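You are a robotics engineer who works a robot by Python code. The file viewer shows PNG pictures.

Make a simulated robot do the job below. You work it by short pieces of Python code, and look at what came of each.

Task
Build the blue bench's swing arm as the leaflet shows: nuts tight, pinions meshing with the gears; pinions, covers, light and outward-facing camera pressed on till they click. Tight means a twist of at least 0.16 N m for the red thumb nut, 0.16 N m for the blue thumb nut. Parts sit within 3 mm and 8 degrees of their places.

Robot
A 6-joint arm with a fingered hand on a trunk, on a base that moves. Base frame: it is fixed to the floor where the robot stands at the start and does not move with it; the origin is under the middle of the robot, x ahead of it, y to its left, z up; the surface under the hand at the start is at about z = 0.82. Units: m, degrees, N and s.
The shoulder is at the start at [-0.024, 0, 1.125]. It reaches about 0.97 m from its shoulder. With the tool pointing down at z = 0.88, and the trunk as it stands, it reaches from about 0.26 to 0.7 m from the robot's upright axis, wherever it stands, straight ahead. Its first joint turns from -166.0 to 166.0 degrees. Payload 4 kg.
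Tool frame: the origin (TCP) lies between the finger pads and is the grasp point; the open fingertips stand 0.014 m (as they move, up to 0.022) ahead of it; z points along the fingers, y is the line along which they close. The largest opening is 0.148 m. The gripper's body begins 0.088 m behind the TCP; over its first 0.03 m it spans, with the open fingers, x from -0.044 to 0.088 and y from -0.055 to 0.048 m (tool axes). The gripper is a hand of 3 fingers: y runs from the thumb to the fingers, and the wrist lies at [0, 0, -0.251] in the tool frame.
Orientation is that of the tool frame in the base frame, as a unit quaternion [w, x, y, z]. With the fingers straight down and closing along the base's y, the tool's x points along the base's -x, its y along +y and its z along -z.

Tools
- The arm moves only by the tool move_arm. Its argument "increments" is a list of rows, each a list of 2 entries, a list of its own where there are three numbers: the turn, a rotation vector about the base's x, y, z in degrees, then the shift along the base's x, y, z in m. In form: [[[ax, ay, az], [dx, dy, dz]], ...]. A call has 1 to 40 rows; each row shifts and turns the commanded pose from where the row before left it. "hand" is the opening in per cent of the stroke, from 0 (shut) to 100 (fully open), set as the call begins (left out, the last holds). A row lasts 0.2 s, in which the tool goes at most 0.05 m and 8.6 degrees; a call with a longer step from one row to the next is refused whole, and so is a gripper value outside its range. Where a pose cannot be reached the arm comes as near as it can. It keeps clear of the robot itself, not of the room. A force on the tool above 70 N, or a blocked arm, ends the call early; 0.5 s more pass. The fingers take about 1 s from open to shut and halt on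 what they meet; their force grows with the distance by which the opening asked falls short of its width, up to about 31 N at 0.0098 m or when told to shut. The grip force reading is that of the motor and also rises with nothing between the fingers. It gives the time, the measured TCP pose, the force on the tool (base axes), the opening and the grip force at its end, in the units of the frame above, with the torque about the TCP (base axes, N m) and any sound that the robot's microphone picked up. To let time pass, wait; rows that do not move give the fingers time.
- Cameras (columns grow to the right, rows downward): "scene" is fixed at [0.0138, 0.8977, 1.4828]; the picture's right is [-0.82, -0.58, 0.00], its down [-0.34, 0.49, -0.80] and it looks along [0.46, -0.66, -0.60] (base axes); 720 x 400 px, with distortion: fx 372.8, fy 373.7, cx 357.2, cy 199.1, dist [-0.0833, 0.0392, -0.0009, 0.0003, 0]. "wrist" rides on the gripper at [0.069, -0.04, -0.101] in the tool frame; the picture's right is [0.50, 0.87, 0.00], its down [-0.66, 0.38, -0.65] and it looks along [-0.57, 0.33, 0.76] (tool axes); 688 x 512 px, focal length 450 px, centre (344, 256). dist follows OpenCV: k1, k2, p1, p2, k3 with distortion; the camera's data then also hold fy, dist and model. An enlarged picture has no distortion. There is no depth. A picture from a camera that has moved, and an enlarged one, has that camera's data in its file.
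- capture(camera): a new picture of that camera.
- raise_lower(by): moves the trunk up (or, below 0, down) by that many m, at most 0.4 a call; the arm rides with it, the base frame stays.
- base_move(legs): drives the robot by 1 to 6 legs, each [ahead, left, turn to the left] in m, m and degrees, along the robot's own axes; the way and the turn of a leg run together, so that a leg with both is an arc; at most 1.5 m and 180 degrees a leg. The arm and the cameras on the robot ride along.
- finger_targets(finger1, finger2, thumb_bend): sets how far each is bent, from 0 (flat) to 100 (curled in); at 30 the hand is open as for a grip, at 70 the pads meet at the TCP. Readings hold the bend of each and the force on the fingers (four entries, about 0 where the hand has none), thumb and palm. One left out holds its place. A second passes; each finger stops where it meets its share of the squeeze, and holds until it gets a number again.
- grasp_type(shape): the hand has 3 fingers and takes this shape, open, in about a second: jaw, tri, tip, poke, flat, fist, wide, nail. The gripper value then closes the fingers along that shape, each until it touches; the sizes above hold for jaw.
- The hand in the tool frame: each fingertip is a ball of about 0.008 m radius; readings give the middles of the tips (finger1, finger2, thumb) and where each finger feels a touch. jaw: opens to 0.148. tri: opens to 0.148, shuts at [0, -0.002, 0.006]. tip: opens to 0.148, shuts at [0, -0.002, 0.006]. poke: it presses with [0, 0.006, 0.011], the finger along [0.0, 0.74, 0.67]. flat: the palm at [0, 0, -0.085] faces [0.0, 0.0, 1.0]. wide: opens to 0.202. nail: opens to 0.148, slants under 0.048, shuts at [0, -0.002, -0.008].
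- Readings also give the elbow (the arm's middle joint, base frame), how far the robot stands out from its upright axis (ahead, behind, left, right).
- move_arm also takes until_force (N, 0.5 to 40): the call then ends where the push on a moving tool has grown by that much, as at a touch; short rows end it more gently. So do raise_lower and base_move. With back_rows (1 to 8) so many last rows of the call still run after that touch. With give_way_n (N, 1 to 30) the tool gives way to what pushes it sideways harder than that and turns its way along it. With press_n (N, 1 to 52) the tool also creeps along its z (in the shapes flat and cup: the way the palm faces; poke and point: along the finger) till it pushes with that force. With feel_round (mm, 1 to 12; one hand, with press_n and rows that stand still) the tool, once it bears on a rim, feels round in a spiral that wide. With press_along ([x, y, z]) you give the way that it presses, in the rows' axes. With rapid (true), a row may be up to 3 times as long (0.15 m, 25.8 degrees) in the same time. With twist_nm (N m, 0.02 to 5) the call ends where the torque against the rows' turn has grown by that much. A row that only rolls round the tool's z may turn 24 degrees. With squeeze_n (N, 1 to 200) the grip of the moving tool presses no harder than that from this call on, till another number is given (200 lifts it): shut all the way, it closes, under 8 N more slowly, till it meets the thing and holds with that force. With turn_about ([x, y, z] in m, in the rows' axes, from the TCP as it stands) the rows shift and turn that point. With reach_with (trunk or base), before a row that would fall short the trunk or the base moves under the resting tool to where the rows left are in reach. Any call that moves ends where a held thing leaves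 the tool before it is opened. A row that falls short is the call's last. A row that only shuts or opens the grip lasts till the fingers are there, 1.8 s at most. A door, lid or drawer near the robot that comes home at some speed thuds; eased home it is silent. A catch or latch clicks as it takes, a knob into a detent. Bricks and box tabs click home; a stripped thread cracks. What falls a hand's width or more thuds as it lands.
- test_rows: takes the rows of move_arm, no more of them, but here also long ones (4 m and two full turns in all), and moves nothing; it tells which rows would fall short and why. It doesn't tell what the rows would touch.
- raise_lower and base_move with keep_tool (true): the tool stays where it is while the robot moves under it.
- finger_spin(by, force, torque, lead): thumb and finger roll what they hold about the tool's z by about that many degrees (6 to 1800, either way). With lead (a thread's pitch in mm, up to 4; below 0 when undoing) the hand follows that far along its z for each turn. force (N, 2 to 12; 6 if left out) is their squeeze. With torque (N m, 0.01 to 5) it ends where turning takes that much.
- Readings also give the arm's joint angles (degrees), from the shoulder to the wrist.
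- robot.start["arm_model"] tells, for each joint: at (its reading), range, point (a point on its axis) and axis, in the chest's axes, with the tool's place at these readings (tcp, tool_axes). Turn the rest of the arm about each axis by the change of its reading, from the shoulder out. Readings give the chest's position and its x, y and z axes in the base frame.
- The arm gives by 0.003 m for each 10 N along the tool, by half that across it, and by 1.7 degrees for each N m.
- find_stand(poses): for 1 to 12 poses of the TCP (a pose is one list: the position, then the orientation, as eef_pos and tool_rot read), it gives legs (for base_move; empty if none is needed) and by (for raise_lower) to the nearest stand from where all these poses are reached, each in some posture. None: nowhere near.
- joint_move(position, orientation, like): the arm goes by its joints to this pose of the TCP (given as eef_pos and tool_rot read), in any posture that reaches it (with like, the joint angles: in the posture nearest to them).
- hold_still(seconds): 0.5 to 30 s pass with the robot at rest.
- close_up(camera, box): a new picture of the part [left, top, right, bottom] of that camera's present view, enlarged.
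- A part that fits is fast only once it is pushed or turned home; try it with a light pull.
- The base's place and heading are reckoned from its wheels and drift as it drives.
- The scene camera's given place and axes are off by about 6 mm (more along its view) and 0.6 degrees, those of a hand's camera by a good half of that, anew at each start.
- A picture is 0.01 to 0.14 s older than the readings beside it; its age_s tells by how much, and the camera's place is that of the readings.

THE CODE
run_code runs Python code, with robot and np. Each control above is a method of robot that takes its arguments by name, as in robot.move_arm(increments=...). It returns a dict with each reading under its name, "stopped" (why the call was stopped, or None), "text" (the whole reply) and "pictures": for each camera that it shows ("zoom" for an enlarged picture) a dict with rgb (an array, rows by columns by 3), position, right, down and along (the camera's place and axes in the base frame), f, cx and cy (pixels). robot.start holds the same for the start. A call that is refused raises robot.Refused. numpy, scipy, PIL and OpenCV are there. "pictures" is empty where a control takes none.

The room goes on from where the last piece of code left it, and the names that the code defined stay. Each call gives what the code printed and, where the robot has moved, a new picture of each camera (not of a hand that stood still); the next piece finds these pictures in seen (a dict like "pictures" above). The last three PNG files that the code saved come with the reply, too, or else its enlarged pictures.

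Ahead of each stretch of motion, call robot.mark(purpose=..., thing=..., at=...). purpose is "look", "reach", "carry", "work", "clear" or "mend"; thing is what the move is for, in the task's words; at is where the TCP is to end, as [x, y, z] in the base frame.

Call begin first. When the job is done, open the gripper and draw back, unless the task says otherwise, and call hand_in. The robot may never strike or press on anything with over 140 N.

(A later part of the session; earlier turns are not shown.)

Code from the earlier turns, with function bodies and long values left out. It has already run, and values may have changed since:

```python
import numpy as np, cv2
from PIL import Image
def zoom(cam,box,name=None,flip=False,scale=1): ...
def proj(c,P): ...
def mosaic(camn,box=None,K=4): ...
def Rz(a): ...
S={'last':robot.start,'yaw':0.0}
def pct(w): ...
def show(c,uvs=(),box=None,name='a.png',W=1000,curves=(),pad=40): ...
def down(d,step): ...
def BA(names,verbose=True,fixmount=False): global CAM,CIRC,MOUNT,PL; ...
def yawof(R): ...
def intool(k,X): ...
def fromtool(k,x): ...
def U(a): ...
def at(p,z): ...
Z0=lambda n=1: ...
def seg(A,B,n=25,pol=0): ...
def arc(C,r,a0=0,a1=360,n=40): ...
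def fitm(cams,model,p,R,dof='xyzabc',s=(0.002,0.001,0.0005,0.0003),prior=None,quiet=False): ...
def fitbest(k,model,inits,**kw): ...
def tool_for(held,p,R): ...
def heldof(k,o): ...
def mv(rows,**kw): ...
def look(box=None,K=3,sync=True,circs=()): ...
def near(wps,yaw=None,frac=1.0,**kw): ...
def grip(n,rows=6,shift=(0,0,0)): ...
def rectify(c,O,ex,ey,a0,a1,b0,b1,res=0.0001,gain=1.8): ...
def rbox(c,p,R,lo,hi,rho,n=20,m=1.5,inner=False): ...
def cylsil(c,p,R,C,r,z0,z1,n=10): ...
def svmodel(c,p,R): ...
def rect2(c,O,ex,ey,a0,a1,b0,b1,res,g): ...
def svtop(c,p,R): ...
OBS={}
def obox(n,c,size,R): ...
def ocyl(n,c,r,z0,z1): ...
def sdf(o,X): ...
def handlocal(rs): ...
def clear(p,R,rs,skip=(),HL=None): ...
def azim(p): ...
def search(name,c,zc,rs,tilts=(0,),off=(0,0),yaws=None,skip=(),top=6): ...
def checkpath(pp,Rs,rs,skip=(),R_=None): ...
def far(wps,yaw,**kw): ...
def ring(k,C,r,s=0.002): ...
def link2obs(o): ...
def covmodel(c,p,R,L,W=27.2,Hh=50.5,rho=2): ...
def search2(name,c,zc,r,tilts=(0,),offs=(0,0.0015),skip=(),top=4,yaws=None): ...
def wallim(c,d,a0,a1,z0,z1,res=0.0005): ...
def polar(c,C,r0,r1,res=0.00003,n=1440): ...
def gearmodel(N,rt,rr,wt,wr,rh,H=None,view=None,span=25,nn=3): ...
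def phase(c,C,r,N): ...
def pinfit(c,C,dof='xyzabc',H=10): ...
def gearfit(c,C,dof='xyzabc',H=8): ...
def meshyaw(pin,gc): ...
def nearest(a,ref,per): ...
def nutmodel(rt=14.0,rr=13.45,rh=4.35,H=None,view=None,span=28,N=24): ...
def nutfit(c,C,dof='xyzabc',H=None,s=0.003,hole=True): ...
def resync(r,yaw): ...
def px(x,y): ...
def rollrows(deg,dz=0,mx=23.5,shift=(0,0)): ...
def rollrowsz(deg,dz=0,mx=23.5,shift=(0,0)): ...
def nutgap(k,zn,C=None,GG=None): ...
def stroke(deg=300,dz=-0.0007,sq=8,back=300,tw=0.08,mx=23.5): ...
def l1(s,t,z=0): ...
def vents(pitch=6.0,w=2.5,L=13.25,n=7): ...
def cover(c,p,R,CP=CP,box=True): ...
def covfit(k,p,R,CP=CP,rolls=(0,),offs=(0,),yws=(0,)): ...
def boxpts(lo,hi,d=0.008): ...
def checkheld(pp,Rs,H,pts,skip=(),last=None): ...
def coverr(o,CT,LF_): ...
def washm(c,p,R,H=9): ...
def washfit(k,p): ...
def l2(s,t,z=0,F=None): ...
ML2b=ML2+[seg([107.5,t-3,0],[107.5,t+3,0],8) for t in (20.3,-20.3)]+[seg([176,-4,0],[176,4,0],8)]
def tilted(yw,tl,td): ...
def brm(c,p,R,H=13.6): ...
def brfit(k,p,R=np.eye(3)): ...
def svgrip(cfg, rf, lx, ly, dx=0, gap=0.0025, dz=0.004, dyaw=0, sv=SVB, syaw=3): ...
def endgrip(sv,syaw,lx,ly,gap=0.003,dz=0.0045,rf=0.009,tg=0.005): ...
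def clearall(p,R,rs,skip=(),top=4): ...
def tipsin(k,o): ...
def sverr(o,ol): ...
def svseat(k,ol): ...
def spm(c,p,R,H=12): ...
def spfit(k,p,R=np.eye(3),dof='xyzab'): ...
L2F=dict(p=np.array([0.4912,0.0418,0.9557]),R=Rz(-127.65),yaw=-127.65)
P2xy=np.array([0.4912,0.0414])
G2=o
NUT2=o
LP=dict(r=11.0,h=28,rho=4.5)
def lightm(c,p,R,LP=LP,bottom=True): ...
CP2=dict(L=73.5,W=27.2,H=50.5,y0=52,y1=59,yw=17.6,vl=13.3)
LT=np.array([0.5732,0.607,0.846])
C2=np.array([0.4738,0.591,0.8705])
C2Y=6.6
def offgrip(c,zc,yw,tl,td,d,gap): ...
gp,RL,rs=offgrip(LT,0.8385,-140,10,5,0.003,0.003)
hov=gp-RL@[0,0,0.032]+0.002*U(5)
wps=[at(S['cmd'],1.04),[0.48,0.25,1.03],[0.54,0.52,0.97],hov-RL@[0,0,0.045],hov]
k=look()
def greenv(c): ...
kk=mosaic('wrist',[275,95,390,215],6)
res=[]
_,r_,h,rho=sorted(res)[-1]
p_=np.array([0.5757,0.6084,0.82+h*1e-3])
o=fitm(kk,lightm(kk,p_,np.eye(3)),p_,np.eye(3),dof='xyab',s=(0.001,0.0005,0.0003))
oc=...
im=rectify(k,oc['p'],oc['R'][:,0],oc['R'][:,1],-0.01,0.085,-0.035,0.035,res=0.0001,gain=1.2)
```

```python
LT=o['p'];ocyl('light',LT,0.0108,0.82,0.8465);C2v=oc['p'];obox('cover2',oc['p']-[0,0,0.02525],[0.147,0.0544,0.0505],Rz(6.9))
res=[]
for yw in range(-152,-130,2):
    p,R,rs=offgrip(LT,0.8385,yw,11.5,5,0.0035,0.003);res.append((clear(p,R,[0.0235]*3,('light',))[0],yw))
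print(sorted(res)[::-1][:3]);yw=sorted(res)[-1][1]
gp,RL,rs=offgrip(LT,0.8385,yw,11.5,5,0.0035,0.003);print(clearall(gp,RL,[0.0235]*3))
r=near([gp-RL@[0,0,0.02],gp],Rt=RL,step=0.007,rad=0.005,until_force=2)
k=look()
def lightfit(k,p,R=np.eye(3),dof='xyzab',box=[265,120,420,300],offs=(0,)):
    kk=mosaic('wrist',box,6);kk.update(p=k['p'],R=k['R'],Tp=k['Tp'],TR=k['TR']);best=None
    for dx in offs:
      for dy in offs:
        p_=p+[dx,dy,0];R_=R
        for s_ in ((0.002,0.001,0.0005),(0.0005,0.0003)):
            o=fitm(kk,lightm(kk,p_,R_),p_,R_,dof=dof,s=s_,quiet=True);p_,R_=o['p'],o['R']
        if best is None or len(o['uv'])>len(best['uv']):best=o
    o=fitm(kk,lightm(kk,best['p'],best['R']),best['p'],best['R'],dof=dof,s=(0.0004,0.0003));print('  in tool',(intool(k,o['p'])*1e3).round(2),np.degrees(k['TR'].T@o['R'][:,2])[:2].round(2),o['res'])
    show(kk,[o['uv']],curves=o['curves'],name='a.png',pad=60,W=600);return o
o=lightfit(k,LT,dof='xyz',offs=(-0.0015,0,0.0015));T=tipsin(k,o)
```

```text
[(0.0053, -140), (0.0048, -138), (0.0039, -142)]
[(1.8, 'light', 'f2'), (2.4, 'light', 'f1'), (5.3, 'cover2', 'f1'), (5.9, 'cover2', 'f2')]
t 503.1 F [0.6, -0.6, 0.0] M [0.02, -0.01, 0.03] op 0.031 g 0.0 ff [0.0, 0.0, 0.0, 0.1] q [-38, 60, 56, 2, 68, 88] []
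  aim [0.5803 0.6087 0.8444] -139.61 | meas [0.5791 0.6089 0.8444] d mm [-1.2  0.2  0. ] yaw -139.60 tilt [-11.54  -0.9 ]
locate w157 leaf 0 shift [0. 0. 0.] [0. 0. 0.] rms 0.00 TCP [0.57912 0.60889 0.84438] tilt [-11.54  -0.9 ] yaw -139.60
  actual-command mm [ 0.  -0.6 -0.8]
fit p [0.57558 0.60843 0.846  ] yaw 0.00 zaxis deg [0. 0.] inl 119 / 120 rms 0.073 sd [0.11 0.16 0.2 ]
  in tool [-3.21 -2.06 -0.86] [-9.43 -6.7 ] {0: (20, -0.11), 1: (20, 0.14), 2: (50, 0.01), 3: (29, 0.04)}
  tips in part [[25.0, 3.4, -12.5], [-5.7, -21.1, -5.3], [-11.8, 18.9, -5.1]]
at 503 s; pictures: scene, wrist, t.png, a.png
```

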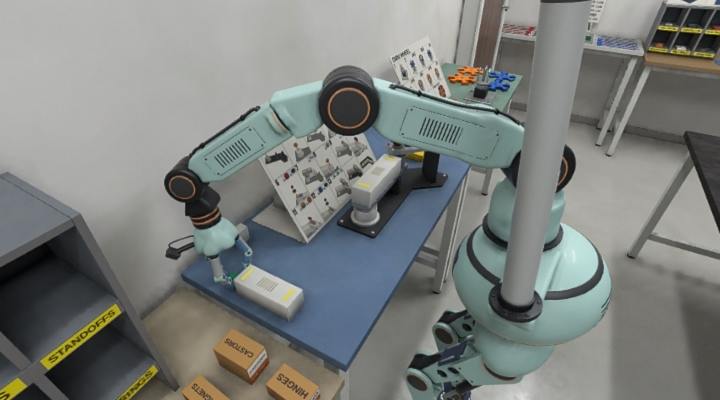

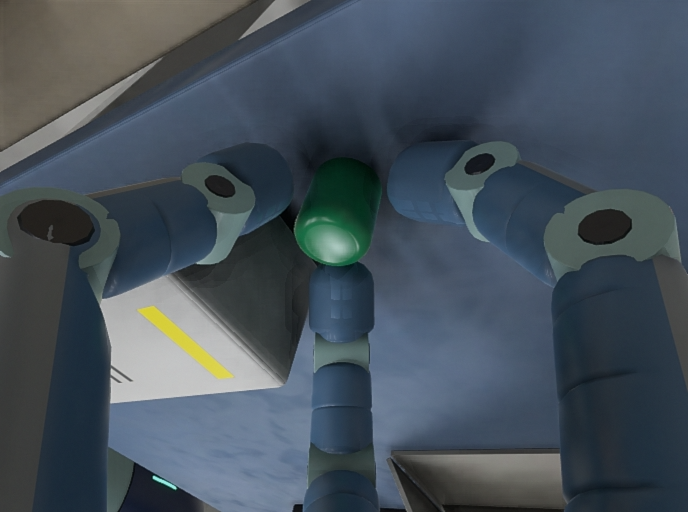

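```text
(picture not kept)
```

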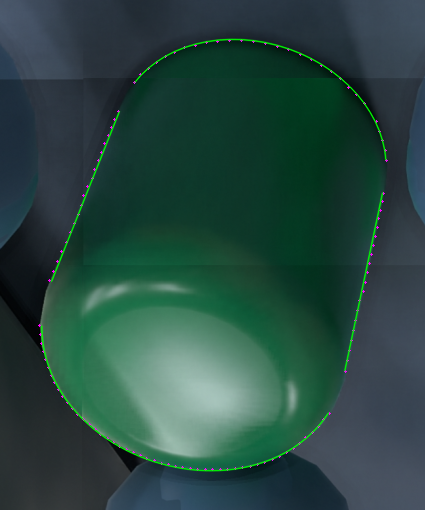

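```python
LP.update(r=10.9)
r=grip(8,rows=7,shift=(-0.001,-0.0002,-0.001))
k=look()
o=lightfit(k,o['p'],offs=(-0.001,0.001));T=tipsin(k,o)
```

```text
t 504.6 F [0.3, 0.1, -0.2] M [-0.01, 0.0, -0.04] op 0.0188 g 7.6 ff [6.3, 7.1, 6.5, 0.1] q [-38, 60, 56, 2, 68, 88] ['mean force: [-0.1, -0.18, 0.37]']
  aim [0.5781 0.6087 0.8434] -139.6 | meas [0.5774 0.6089 0.8439] d mm [-0.7  0.2  0.5] yaw -139.63 tilt [-11.56  -0.9 ]
  tips [[0.014, 0.0083, 0.0052], [-0.0136, 0.009, 0.0064], [-0.0003, -0.0164, 0.005]] [[0.0093, 0.0063, 0.0062], [-0.01, 0.006, 0.0061], [0.0006, -0.0098, 0.0046]]
locate w158 leaf 0 shift [0. 0. 0.] [0. 0. 0.] rms 0.00 TCP [0.57745 0.60886 0.84386] tilt [-11.56  -0.9 ] yaw -139.63
  actual-command mm [-0.6 -0.2 -0.1]
fit p [0.57618 0.60958 0.84611] yaw -0.02 zaxis deg [1.85 1.38] inl 79 / 120 rms 0.050 sd [ 0.43  0.75  0.52 22.8  13.36]
  in tool [-0.86 -1.62 -1.97] [-7.17 -6.6 ] {0: (6, -0.02), 1: (7, -0.02), 2: (43, 0.0), 3: (23, 0.0)}
  tips in part [[16.3, 2.0, -10.1], [-4.3, -16.3, -7.9], [-10.1, 11.7, -5.2]]
at 505 s; pictures: scene, wrist, t.png, a.png
```

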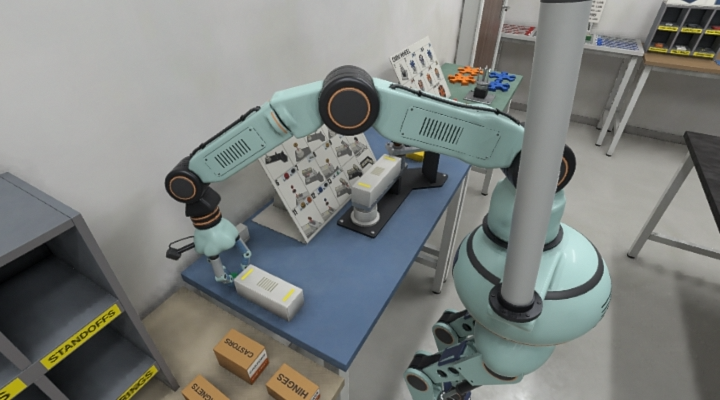

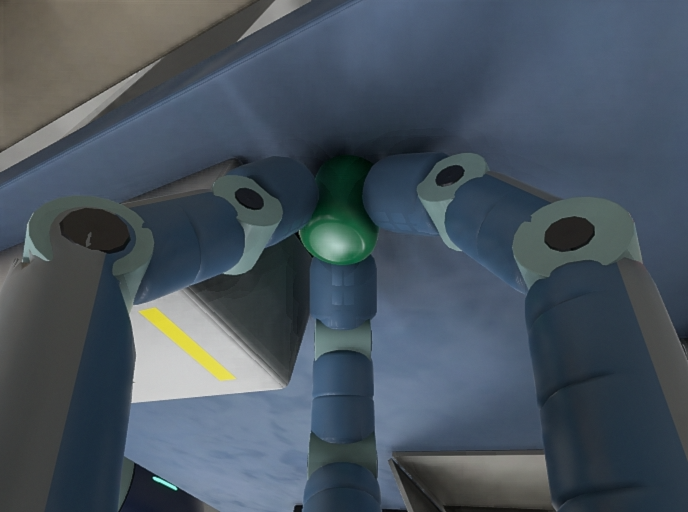

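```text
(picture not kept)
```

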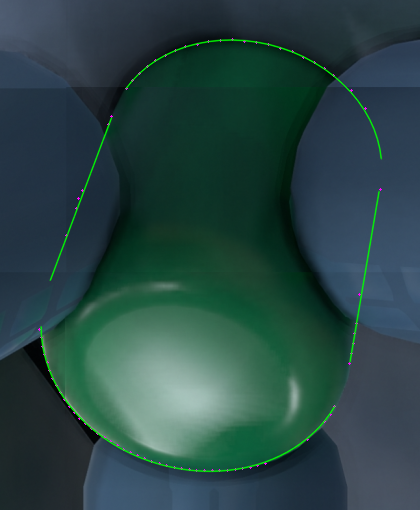

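```python
H=heldof(k,o);OBS.pop('light')
pt,Rt=tool_for(H,l2(140,0,26.5+15,L2F),np.eye(3));print(pt,yawof(Rt),np.degrees(Rt[:2,2]))
wps=[S['cmd']+[0.010,0.001,0.035],[0.575,0.585,0.94],[0.47,0.36,1.02],[0.41,0.05,1.045],at(pt,1.03),pt]
pp,Rs=far(wps,yawof(Rt),Rt=Rt,rs=0.017,test=True,step=0.04,rad=0.025,tw=(0.3,0.8),yw=(0.3,0.85))
checkheld(pp,Rs,H,boxpts([-0.011,-0.011,-0.0265],[0.011,0.011,0],0.005))
robot.mark(purpose='carry',thing='light',at=[float(x) for x in pt-[0,0,0.015]])
r=far(wps,yawof(Rt),Rt=Rt,rs=0.017,step=0.04,rad=0.025,tw=(0.3,0.8),yw=(0.3,0.85),need=0.002)
k=look()
o=lightfit(k,fromtool(k,H['p']),k['TR']@H['R'],offs=(-0.0007,0.0007));T=tipsin(k,o)
ol=fitbest(k,ML2b,[(L2F['p']+[dx,dy,0],L2F['R']) for dx in (-0.0015,0.0015) for dy in (-0.0015,0.0015)],dof='xyz',s=(0.002,0.001,0.0005,0.0003));print(ol['res'])
show(k,[ol['uv']],curves=[proj(k,l2(140,0,0,ol)+arc([0,0,0],5,n=40)[0])],name='b.png');None
```

```text
[ 0.4070224  -0.06971679  0.99496863] -139.65389945565798 [-9.73266158  0.46135321]
  path clearance ((0.0047, 'cover2', 'f1'), 1) of 28 rows; end (0.0129, 'l2p0', 'f0')
28 every row is in reach
fingertips at the last pose, as now bent (base frame): [[0.422, -0.067, 0.988], [0.401, -0.085, 0.991], [0.396, -0.057, 0.993]]
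  held clearance [(0.0037, 'l2p0', 28), (0.0141, 'cover2', 1), (0.0154, 'link2', 28), (0.019, 'l2peg2', 28), (0.0192, 'l2p1', 28)] of 28
  path clearance ((0.0047, 'cover2', 'f1'), 1) of 28 rows; end (0.0129, 'l2p0', 'f0')
t 510.6 F [0.2, 0.0, -0.4] M [-0.03, -0.01, -0.01] op 0.0178 g 8.2 ff [5.6, 7.1, 6.5, 0.0] q [40, 15, 114, -1, 53, 12] []
  aim [ 0.407  -0.0697  0.995 ] -139.81 | meas [ 0.408  -0.0694  0.9954] d mm [1.  0.4 0.5] yaw -139.52 tilt [-9.8   0.42]
locate w159 leaf 0 shift [0. 0. 0.] [0. 0. 0.] rms 0.00 TCP [ 0.40803 -0.06936  0.99543] tilt [-9.8   0.42] yaw -139.52
  actual-command mm [1.  0.4 0.5]
fit p [ 0.40658 -0.06969  0.99677] yaw 0.17 zaxis deg [ 1.27 -1.61] inl 83 / 120 rms 0.045 sd [ 0.32  0.55  0.43 17.04 11.19]
  in tool [-1.47 -0.82 -1.07] [-7.3  -4.59] {0: (7, 0.03), 1: (5, 0.01), 2: (49, -0.01), 3: (22, 0.01)}
  tips in part [[15.4, 4.1, -9.9], [-6.2, -15.2, -5.8], [-9.9, 12.6, -4.9]]
fit p [0.49002 0.04106 0.95678] yaw -127.65 zaxis deg [0. 0.] inl 49 / 284 rms 0.071 sd [0.09 0.1  0.19]
{0: (12, 0.03), 1: (12, -0.02), 2: (0, None), 3: (0, None), 4: (3, -0.14), 5: (0, None), 6: (0, None), 7: (0, None), 8: (0, None), 9: (8, 0.01), 10: (8, -0.01), 11: (6, 0.04)}
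at 511 s; pictures: scene, wrist, t.png, a.png, b.png
```

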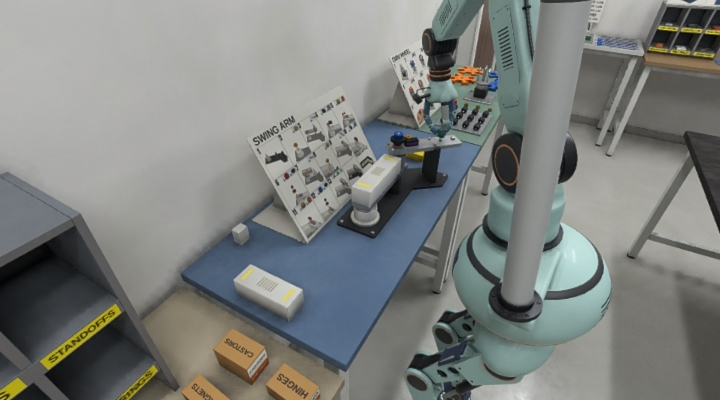

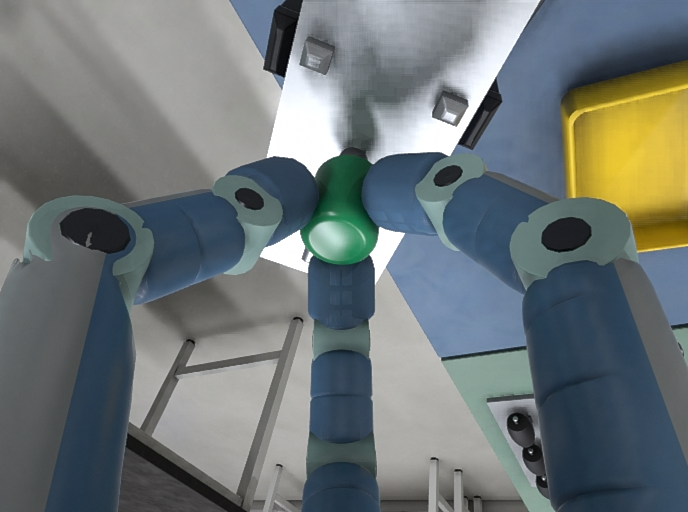

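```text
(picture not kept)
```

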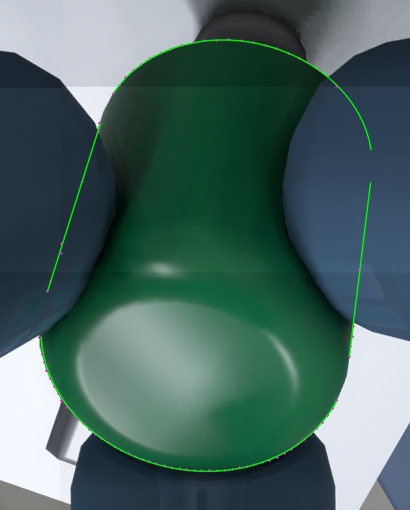

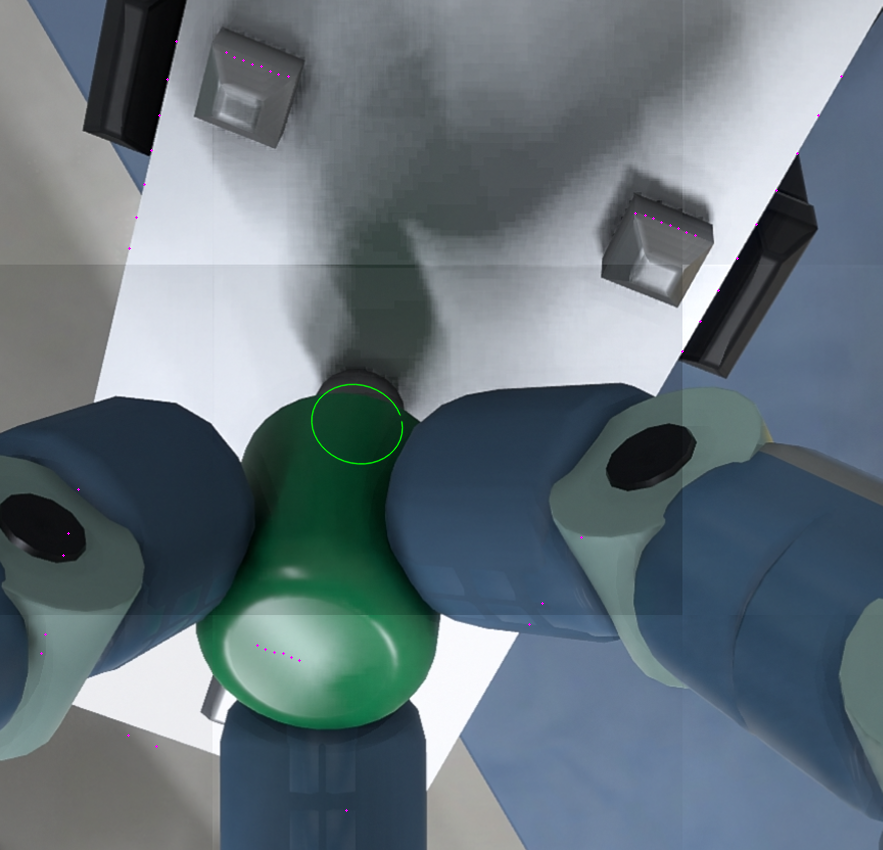

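```python
v=np.degrees(np.arctan2(*(k['p']-l2(140,0,0,L2F))[1::-1]))-L2F['yaw']
ML2d=[seg([100,28,0],[190,28,0],50),seg([100,-28,0],[190,-28,0],50),seg([200,-21,0],[200,21,0],40),arc([140,0,0],5,v-60,v+60,20)]
ol=fitbest(k,ML2d,[(L2F['p']+[dx,dy,0],L2F['R']) for dx in (-0.0015,0,0.0015) for dy in (-0.0015,0,0.0015)],dof='xyz',s=(0.0015,0.001,0.0005,0.0003));print(ol['res'])
im=rectify(k,ol['p'],ol['R'][:,0],ol['R'][:,1],0.10,0.205,-0.04,0.04,res=0.0001,gain=1.0);Image.fromarray(im).save('a.png')
def lterr(o,ol): print('  light bottom in link',(ol['R'].T@(o['p']-o['R'][:,2]*0.0265-ol['p'])*1e3).round(2),'tilt',np.degrees(o['R'][:2,2]).round(2))
lterr(o,ol)
```

```text
fit p [0.4912  0.04265 0.95657] yaw -127.65 zaxis deg [0. 0.] inl 74 / 160 rms 0.071 sd [0.14 0.15 0.2 ]
{0: (19, -0.04), 1: (22, -0.02), 2: (23, -0.01), 3: (10, 0.04)}
  light bottom in link [140.41   0.71  13.72] tilt [ 1.27 -1.61]
at 511 s; pictures: a.png
```

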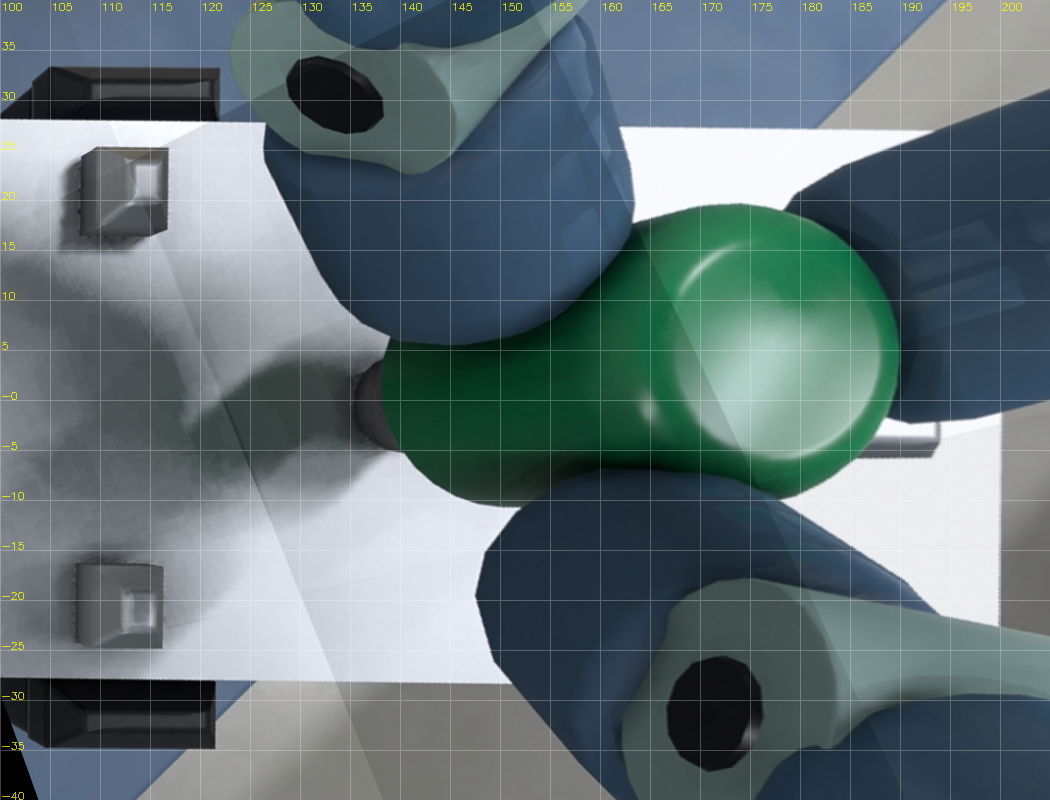

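```python
def l2fit(k,ol,M=ML2d,d=0.001):
    c0=l2(140,0,0,ol);inits=[(c0-Rz(ol['yaw']+y)@[0.14,0,0]+[dx,dy,0],Rz(ol['yaw']+y)) for dx in (-d,d) for dy in (-d,d) for y in (-0.5,0)]
    o_=fitbest(k,M,inits,dof='xyzc',s=(0.0015,0.001,0.0005,0.0003));print(o_['res']);return o_
ol=l2fit(k,ol);lterr(o,ol)
H=heldof(k,o)
pt,Rt=tool_for(H,l2(140.1,0.2,26.5+11,ol),Rz(o['yaw']))
r=near([pt],Rt=Rt,step=0.002,tw=(0,1),until_force=2.5)
k=look()
o=lightfit(k,fromtool(k,H['p']),k['TR']@H['R'],offs=(-0.0005,0.0005));T=tipsin(k,o)
ol=l2fit(k,ol);lterr(o,ol)
```

```text
fit p [0.49206 0.04135 0.95625] yaw -128.36 zaxis deg [0. 0.] inl 108 / 160 rms 0.040 sd [0.12 0.11 0.1  0.86]
{0: (35, 0.01), 1: (35, -0.01), 2: (22, 0.01), 3: (16, 0.01)}
  light bottom in link [139.9    0.97  14.04] tilt [ 1.27 -1.61]
t 511.4 F [-0.1, 0.8, -0.2] M [-0.02, -0.02, -0.01] op 0.0178 g 8.6 ff [5.6, 7.1, 6.6, 0.2] q [39, 14, 116, -2, 50, 12] []
  aim [ 0.4067 -0.0683  0.9924] -139.5 | meas [ 0.4066 -0.068   0.992 ] d mm [-0.2  0.3 -0.4] yaw -139.73 tilt [-8.72 -1.06]
locate w160 leaf 0 shift [0. 0. 0.] [0. 0. 0.] rms 0.00 TCP [ 0.40657 -0.06803  0.99198] tilt [-8.72 -1.06] yaw -139.73
  actual-command mm [ 0.5  0.6 -0.1]
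fit p [ 0.4052  -0.06811  0.99348] yaw 0.19 zaxis deg [0.31 0.23] inl 82 / 120 rms 0.044 sd [ 0.33  0.62  0.46 18.4  11.48]
  in tool [-1.28 -0.94 -1.26] [-6.98 -4.77] {0: (7, 0.13), 1: (4, -0.0), 2: (50, -0.01), 3: (21, 0.0)}
  tips in part [[15.3, 3.9, -10.0], [-6.3, -15.3, -6.1], [-10.0, 12.4, -5.0]]
fit p [0.49152 0.04139 0.95569] yaw -128.40 zaxis deg [0. 0.] inl 107 / 160 rms 0.043 sd [0.12 0.11 0.1  0.84]
{0: (36, 0.0), 1: (34, -0.0), 2: (22, 0.01), 3: (15, 0.02)}
  light bottom in link [139.61   0.32  11.29] tilt [0.31 0.23]
at 511 s; pictures: scene, wrist, t.png, a.png
```

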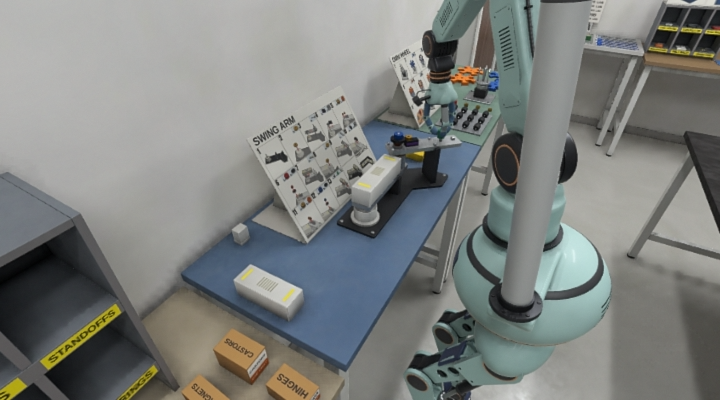

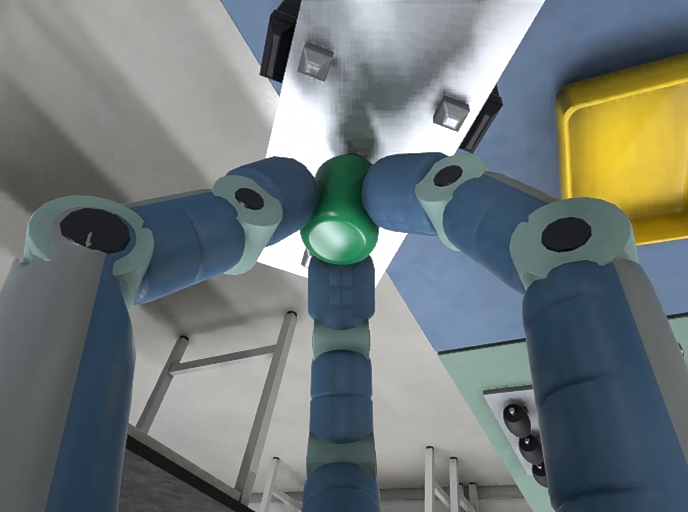

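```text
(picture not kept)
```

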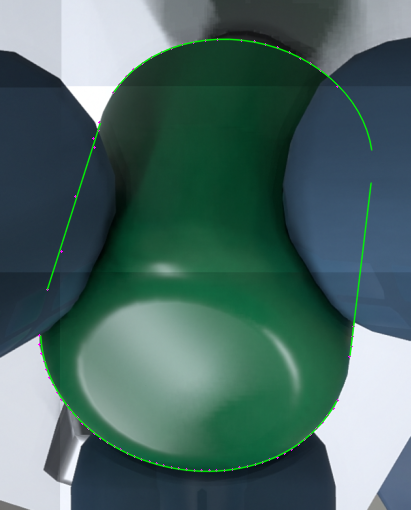

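```python
H=heldof(k,o)
robot.mark(purpose='work',thing='light',at=[0.4066,-0.068,0.9807])
r=mv(down(0.015,0.0013),until_force=8);print(r.get('touch'))
k=look()
o=lightfit(k,fromtool(k,H['p']),k['TR']@H['R'],offs=(-0.0005,0.0005));T=tipsin(k,o)
ol=l2fit(k,ol,ML2d[:3]);lterr(o,ol)
```

```text
t 514.6 F [-0.7, 0.8, 2.3] M [0.01, 0.03, -0.01] op 0.0177 g 7.5 ff [7.0, 7.9, 7.4, 0.0] q [39, 16, 116, -2, 48, 12] ["stopped in row 12: the force on the tool changed by as much as was asked; the commanded pose now lies on the row's line, as far along as the tool got"]
  aim [ 0.4066 -0.068   0.977 ] -139.73 | meas [ 0.4064 -0.0691  0.9811] d mm [-0.2 -1.1  4.1] yaw -139.69 tilt [-8.75 -1.03]
[[0.0092, 0.005, 0.0064], [-0.0108, 0.0047, 0.0051], [-0.0009, -0.0116, 0.0055]]
locate w161 leaf 0 shift [0. 0. 0.] [0. 0. 0.] rms 0.00 TCP [ 0.40637 -0.06911  0.98112] tilt [-8.75 -1.03] yaw -139.69
  actual-command mm [0. 0. 0.]
fit p [ 0.40478 -0.0691   0.98341] yaw 0.22 zaxis deg [-1.15 -1.46] inl 73 / 120 rms 0.042 sd [ 0.31  0.57  0.4  20.19 11.82]
  in tool [-1.49 -1.21 -2.02] [-9.18 -4.44] {0: (10, -0.03), 1: (5, 0.0), 2: (50, -0.0), 3: (8, 0.13)}
  tips in part [[14.9, 2.1, -9.4], [-5.1, -15.3, -5.5], [-9.2, 12.4, -7.6]]
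fit p [0.49192 0.04095 0.95549] yaw -128.36 zaxis deg [0. 0.] inl 92 / 140 rms 0.044 sd [0.17 0.13 0.12 1.  ]
{0: (35, -0.0), 1: (32, 0.0), 2: (25, 0.0)}
  light bottom in link [ 1.3951e+02 -3.0000e-02  1.4300e+00] tilt [-1.15 -1.46]
at 515 s; pictures: scene, wrist, t.png, a.png
```

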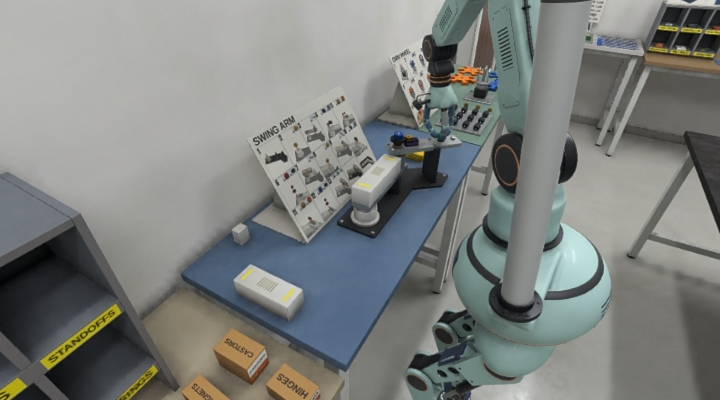

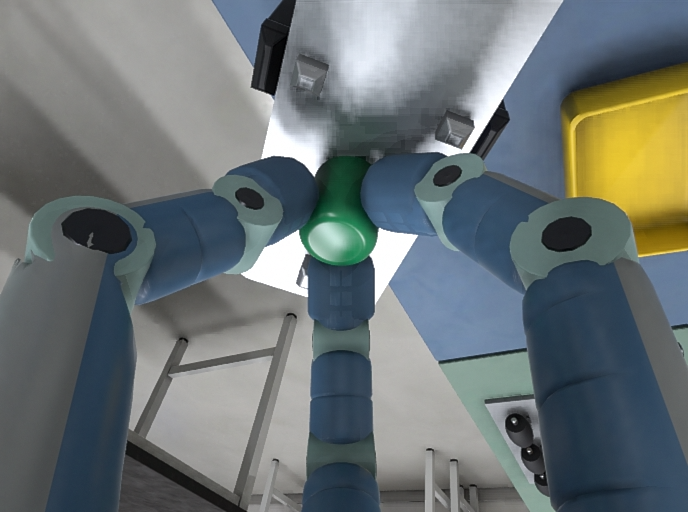

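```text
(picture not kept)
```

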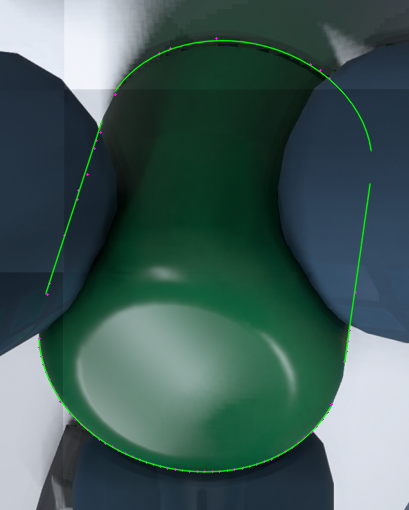

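```python
H=heldof(k,o)
r=mv(Z0(2)+down(0.008,0.001),until_force=14,squeeze_n=16);print(r.get('touch'))
k=look()
o=lightfit(k,fromtool(k,H['p']),k['TR']@H['R'],offs=(-0.0005,0.0005));T=tipsin(k,o)
ol=l2fit(k,ol,ML2d[:3]);lterr(o,ol)
```

```text
t 517.3 F [0.0, -1.8, 3.6] M [-0.03, 0.0, 0.01] op 0.0191 g 16.1 ff [14.7, 16.4, 14.7, 0.1] q [39, 16, 116, -2, 48, 13] ['heard: snap', "stopped in row 10: the force on the tool changed by as much as was asked; the commanded pose now lies on the row's line, as far along as the tool got"]
  aim [ 0.4064 -0.0691  0.9731] -139.69 | meas [ 0.4073 -0.0691  0.98  ] d mm [0.9 0.  6.9] yaw -139.72 tilt [-8.7  -1.12]
[[0.0085, 0.0048, 0.0059], [-0.0098, 0.0041, 0.0054], [-0.0004, -0.0098, 0.0051]]
locate w162 leaf 0 shift [0. 0. 0.] [0. 0. 0.] rms 0.00 TCP [ 0.40725 -0.06911  0.98004] tilt [-8.7  -1.12] yaw -139.72
  actual-command mm [0. 0. 0.]
fit p [ 0.40596 -0.06922  0.98301] yaw 0.22 zaxis deg [ 0.18 -0.  ] inl 75 / 120 rms 0.062 sd [ 0.35  0.63  0.45 20.03 14.4 ]
  in tool [-1.43 -0.98 -2.74] [-7.25 -4.61] {0: (5, 0.18), 1: (4, 0.02), 2: (50, -0.01), 3: (16, -0.05)}
  tips in part [[14.8, 2.4, -9.7], [-5.3, -15.1, -6.6], [-8.7, 11.7, -6.8]]
fit p [0.49248 0.04059 0.95631] yaw -128.25 zaxis deg [0. 0.] inl 90 / 140 rms 0.035 sd [0.14 0.13 0.11 0.85]
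{0: (35, -0.0), 1: (31, 0.01), 2: (24, -0.0)}
  light bottom in link [ 1.3985e+02 -2.0000e-02  2.1000e-01] tilt [ 0.18 -0.  ]
at 517 s; pictures: scene, wrist, t.png, a.png
```

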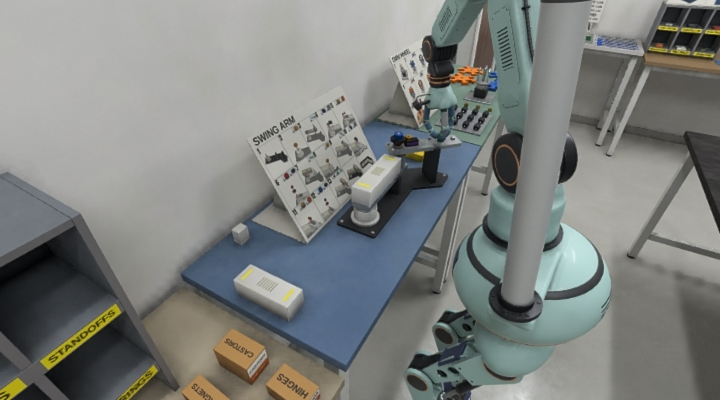

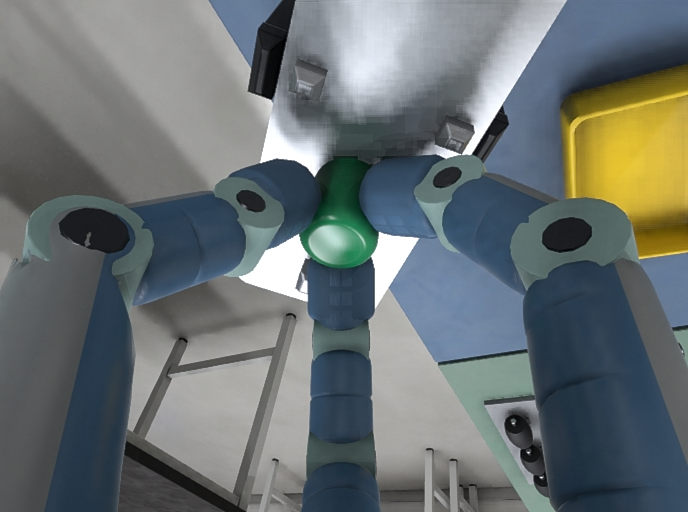

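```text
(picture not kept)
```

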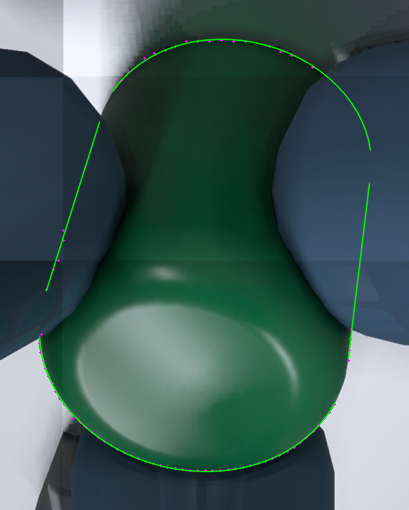

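```python
r=mv(down(-0.006,0.001),until_force=5.5)
k=look()
o=lightfit(k,o['p'],o['R'],offs=(-0.0005,0.0005));ol=l2fit(k,ol,ML2d[:3]);lterr(o,ol)
L2F=dict(p=np.array([0.4914,0.0416,0.9557]),R=Rz(-128.35),yaw=-128.35)
KP_=dict(a=13,b=16,h=44,rho=2)
def camm(c,p,R,K=KP_,bottom=True):
    m=rbox(c,p,R,[-K['a'],-K['b'],-K['h']],[K['a'],K['b'],0],K['rho'],n=20,m=1.5)
    return [x for x in m if x[0][:,2].max()>-K['h']*1e-3+0.004] if not bottom else m
res=[]
for a_ in (12.5,13,13.5):
  for b_ in (15.5,16,16.5):
    for h_ in (43,44,45):
      for rho in (1.5,2,3):
        K=dict(a=a_,b=b_,h=h_,rho=rho);tot=0
        for n in ('cam_a','cam_b'):
            c=CAM[n];p_=np.array([0.6755,0.504 if n=='cam_a' else 0.5025,0.82+h_*1e-3]);o_=fitm(c,camm(c,p_,Rz(4),K),p_,Rz(4),dof='xyc',s=(0.0015,0.0007,0.0004),quiet=True);tot+=len(o_['uv'])
        res.append((tot,a_,b_,h_,rho))
print(sorted(res)[::-1][:8]);_,a_,b_,h_,rho=sorted(res)[-1];KP_.update(a=a_,b=b_,h=h_,rho=rho);ims=[]
for n in ('cam_a','cam_b','w125'):
    c=CAM[n];p_=np.array([0.6755,0.503,0.82+h_*1e-3]);o_=fitm(c,camm(c,p_,Rz(4)),p_,Rz(4),dof='xyc',s=(0.002,0.001,0.0004));print(o_['res'])
    im=show(c,[],curves=o_['curves'],name=None,W=650,pad=60);z=np.zeros((560,480,3),np.uint8);z[:im.shape[0],:im.shape[1]]=np.clip(im[:560,:480]*1.4,0,255);ims.append(z)
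Image.fromarray(np.hstack(ims)).save('b.png')
```

```text
t 519.0 F [-0.1, -0.4, -2.8] M [0.03, -0.03, -0.01] op 0.0175 g 15.9 ff [12.4, 14.2, 13.4, 0.0] q [39, 15, 116, -2, 49, 13] []
  aim [ 0.4073 -0.0691  0.986 ] -139.72 | meas [ 0.406  -0.0682  0.983 ] d mm [-1.2  0.9 -3. ] yaw -139.76 tilt [-8.72 -1.02]
locate w163 leaf 0 shift [0. 0. 0.] [0. 0. 0.] rms 0.00 TCP [ 0.40605 -0.06822  0.98304] tilt [-8.72 -1.02] yaw -139.76
  actual-command mm [-1.2  0.9 -3. ]
fit p [ 0.40493 -0.06848  0.98497] yaw 0.22 zaxis deg [ 0.35 -0.05] inl 78 / 120 rms 0.052 sd [ 0.36  0.67  0.49 21.02 12.37]
  in tool [-1.27 -0.67 -1.73] [-7.11 -4.55] {0: (8, 0.1), 1: (4, -0.09), 2: (49, -0.0), 3: (17, 0.0)}
fit p [0.49333 0.04428 0.95802] yaw -128.11 zaxis deg [0. 0.] inl 69 / 140 rms 0.053 sd [0.19 0.18 0.14 1.01]
{0: (36, -0.0), 1: (27, -0.01), 2: (6, -0.0)}
  light bottom in link [ 1.4336e+02 -9.0000e-02  4.4000e-01] tilt [ 0.35 -0.05]
[(186, 13, 16, 45, 1.5), (179, 13, 15.5, 45, 1.5), (170, 13, 16, 45, 2), (163, 13, 16, 44, 2), (159, 13, 15.5, 44, 2), (155, 13, 16.5, 45, 2), (155, 13, 16.5, 45, 1.5), (153, 13, 15.5, 45, 2)]
fit p [0.67553 0.5047  0.865  ] yaw 4.82 zaxis deg [0. 0.] inl 105 / 120 rms 0.064 sd [0.04 0.08 3.23]
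{0: (20, -0.05), 1: (20, 0.07), 2: (17, 0.05), 3: (17, -0.0), 4: (16, -0.01), 5: (15, 0.0)}
fit p [0.67488 0.50406 0.865  ] yaw 5.33 zaxis deg [0. 0.] inl 80 / 120 rms 0.059 sd [0.05 0.11 3.09]
{0: (20, -0.02), 1: (9, 0.02), 2: (9, -0.17), 3: (11, 0.06), 4: (16, -0.02), 5: (15, 0.02)}
fit p [0.67333 0.50379 0.865  ] yaw 4.16 zaxis deg [0. 0.] inl 54 / 120 rms 0.043 sd [0.07 0.05 5.87]
{0: (14, -0.03), 1: (2, -0.36), 2: (4, -0.04), 3: (20, 0.01), 4: (13, 0.05), 5: (1, 0.01)}
at 519 s; pictures: scene, wrist, t.png, a.png, b.png
```

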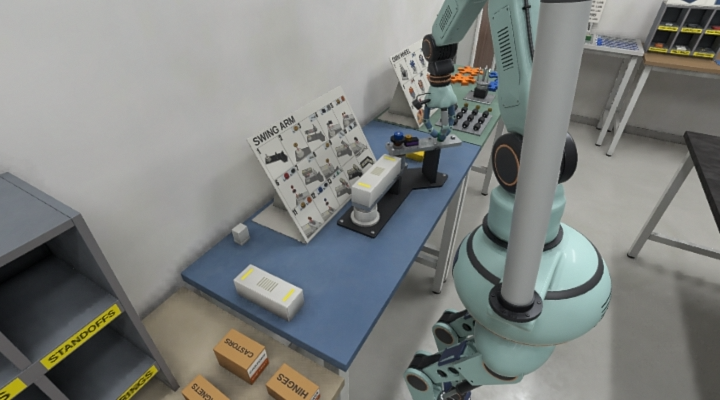

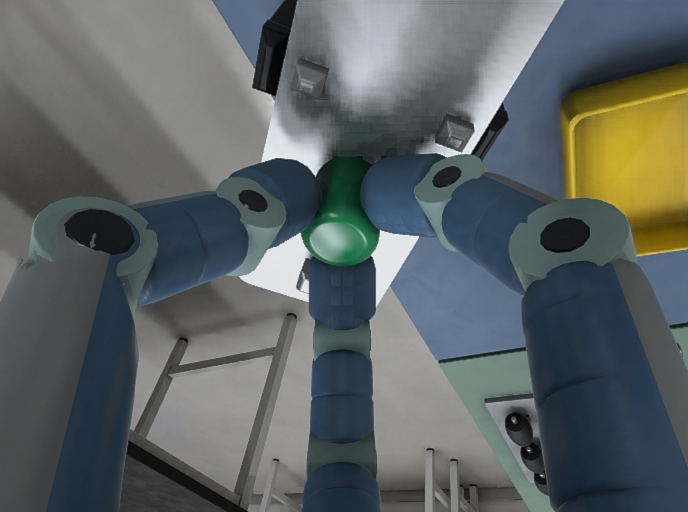

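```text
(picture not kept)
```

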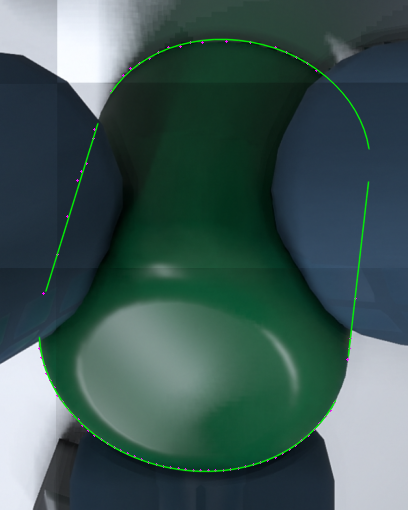

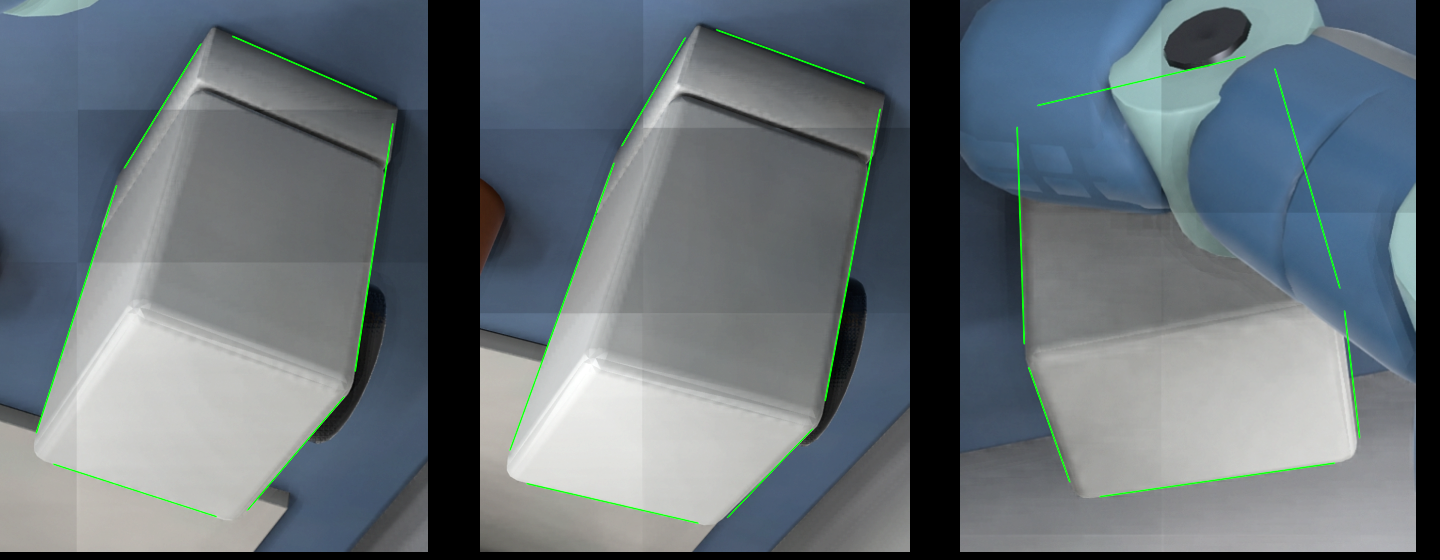

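```python
print(KP_);print(CP2);print(L2F)
for n,o in OBS.items(): print(n,[np.round(x,4).tolist() if isinstance(x,np.ndarray) and x.ndim==1 else (round(float(np.degrees(np.arctan2(x[1,0],x[0,0]))),1) if isinstance(x,np.ndarray) else x) for x in o])
```

```text
{'a': 13, 'b': 16, 'h': 45, 'rho': 1.5}
{'L': 73.5, 'W': 27.2, 'H': 50.5, 'y0': 52, 'y1': 59, 'yw': 17.6, 'vl': 13.3}
{'p': array([0.4914, 0.0416, 0.9557]), 'R': array([[-0.62046364,  0.78423521,  0.        ],
       [-0.78423521, -0.62046364, -0.        ],
       [-0.        ,  0.        ,  1.        ]]), 'yaw': -128.35}
leaflet ['b', [0.6286, 0.2136, 0.9537], [0.2102, 0.151, 0.002], -83.0]
sheet ['b', [0.6445, 0.2147, 0.821], [0.093, 0.2095, 0.0015], 7.0]
wall ['b', [0.8391, 0.5441, 1.0], [0.1, 1.5, 1.0], 7.0]
cambox ['b', [0.675, 0.5035, 0.842], [0.0132, 0.0162, 0.022], 4.0]
cover2 ['b', [0.4775, 0.5928, 0.8452], [0.0735, 0.0272, 0.0253], 6.9]
link2 ['b', [0.4372, -0.028, 0.9493], [0.112, 0.028, 0.006], -128.1]
cover1 ['b', [0.4753, 0.1716, 0.9164], [0.098, 0.0272, 0.0253], -82.8]
link1 ['b', [0.4792, 0.1411, 0.8852], [0.129, 0.028, 0.006], -82.8]
hub1 ['c', [0.4667, 0.2395], 0.038, 0.82, 0.879]
hub2 ['c', [0.4918, 0.0411], 0.026, 0.89, 0.935]
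post2 ['c', [0.4918, 0.0411], 0.006, 0.93, 1.0005]
tray ['b', [0.525, -0.185, 0.835], [0.0425, 0.0425, 0.0175], 0.0]
tall ['b', [0.4202, -0.0501, 0.8815], [0.009, 0.036, 0.0615], -128.1]
lug1 ['b', [0.4458, -0.0702, 0.9495], [0.009, 0.0035, 0.0065], -128.1]
lug-1 ['b', [0.3946, -0.0301, 0.9495], [0.009, 0.0035, 0.0065], -128.1]
washB ['c', [0.4918, 0.0411], 0.021, 0.9346, 0.9435]
l2end ['b', [0.508, 0.0626, 0.9493], [0.003, 0.023, 0.006], -128.1]
l2peg0 ['b', [0.5214, 0.0464, 0.9583], [0.0035, 0.0035, 0.004], -128.1]
l2peg1 ['b', [0.4891, 0.0717, 0.9583], [0.0035, 0.0035, 0.004], -128.1]
l2peg2 ['b', [0.4385, -0.0595, 0.9583], [0.0035, 0.0035, 0.004], -128.1]
l2peg3 ['b', [0.4062, -0.0343, 0.9583], [0.0035, 0.0035, 0.004], -128.1]
l2p0 ['c', [0.4051, -0.0689], 0.007, 0.955, 0.967]
l2p1 ['c', [0.3798, -0.1012], 0.007, 0.955, 0.967]
bear2 ['c', [0.4915, 0.0414], 0.015, 0.95, 0.9632]
sv2 ['b', [0.465, 0.0075, 0.9647], [0.02, 0.01, 0.009], -128.0]
sv2shaft ['c', [0.4716, 0.0159], 0.003, 0.97, 0.9825]
sp2 ['c', [0.4914, 0.0417], 0.0101, 0.963, 0.9752]
pin2 ['c', [0.472, 0.0168], 0.0105, 0.974, 0.9853]
gear2 ['c', [0.4912, 0.0414], 0.0226, 0.976, 0.9842]
nut2 ['c', [0.4912, 0.0414], 0.014, 0.984, 0.9985]
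at 519 s; pictures: none, as the robot has not moved
```

```python
print({k_:v for k_,v in S['last'].items() if k_ not in('pictures','text')})
print(S['tc'],S['cmd'],S['cyaw'])
c=robot.capture(camera='wrist')['pictures']['wrist'];Image.fromarray(c['rgb']).save('a.png')
z=zoom('scene',[330,60,570,260],'b.png')
```

```text
{'stopped': None, 't': 519.0, 'eef_pos': [0.4054, -0.0682, 0.983], 'tool_rot': [-0.018, 0.937, 0.341, -0.075], 'wrist_force': [-0.1, -0.4, -2.8], 'moment': [0.03, -0.03, -0.01], 'opening': 0.0175, 'gripper_force': 15.9, 'shape': 'tip', 'bend': [67.0, 66.0, 65.0], 'finger forces': [12.4, 14.2, 0.0, 0.0, 13.4, 0.0], 'fingertips': [[0.0126, 0.0073, 0.0046], [-0.0142, 0.0078, 0.0049], [0.0003, -0.0149, 0.0051]], 'touch': [[0.0093, 0.0047, 0.006], [-0.0097, 0.0061, 0.0048], [0.0002, -0.0097, 0.005]], 'joint angles': [39.1, 15.4, 0.0, 116.2, -2.1, 48.6, 12.6], 'elbow': [0.2503, 0.117, 1.4566], "joints allow a turn about the tool's z of": [160.0, -180.0], 'trunk travel left (down, up)': [-0.275, 0.042], 'robot x, y, heading': [0.1237, 0.2011, 0.3], 'stands out': [0.379, 0.278, 0.335, 0.328], 'chest position': [0.069, 0.1994, 1.1299], 'chest axes': [[0.9912, 0.0051, -0.1323], [-0.0051, 1.0, 0.0001], [0.1323, 0.0006, 0.9912]]}
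[ 0.40689059 -0.06884294  0.98514287] [ 0.40604956 -0.06821687  0.98303909] -139.75780279273957
at 519 s; pictures: a.png, b.png
```

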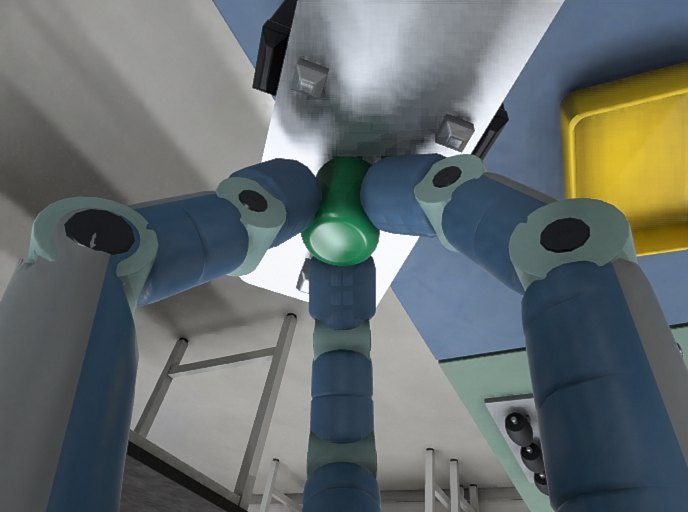

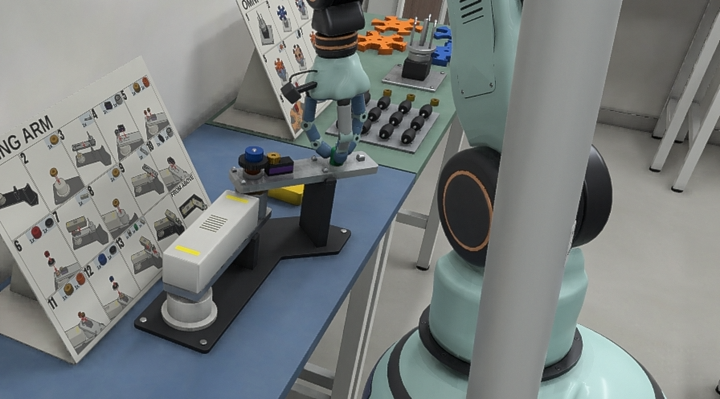

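```python
robot.mark(purpose='work',thing='light',at=[0.406,-0.068,0.980])
r=mv(down(0.0042,0.0014)+Z0(2),until_force=5)
print(r['stopped'],r['wrist_force'],r['eef_pos'])
k=look()
```

```text
t 520.1 F [0.9, -0.4, 0.8] M [0.04, -0.01, -0.04] op 0.0175 g 16.2 ff [13.4, 15.3, 13.8, 0.0] q [39, 16, 116, -2, 48, 13] ['mean force: [0.15, -1.47, 0.16]']
  aim [ 0.406  -0.0682  0.9788] -139.76 | meas [ 0.4046 -0.0688  0.9805] d mm [-1.4 -0.6  1.7] yaw -139.68 tilt [-8.72 -1.08]
None [0.9, -0.4, 0.8] [0.4038, -0.0683, 0.9811]
locate w164 leaf 0 shift [0. 0. 0.] [0. 0. 0.] rms 0.00 TCP [ 0.40462 -0.0688   0.98053] tilt [-8.72 -1.08] yaw -139.68
  actual-command mm [-2.3  0.  -0.4]
at 520 s; pictures: scene, wrist, t.png
```

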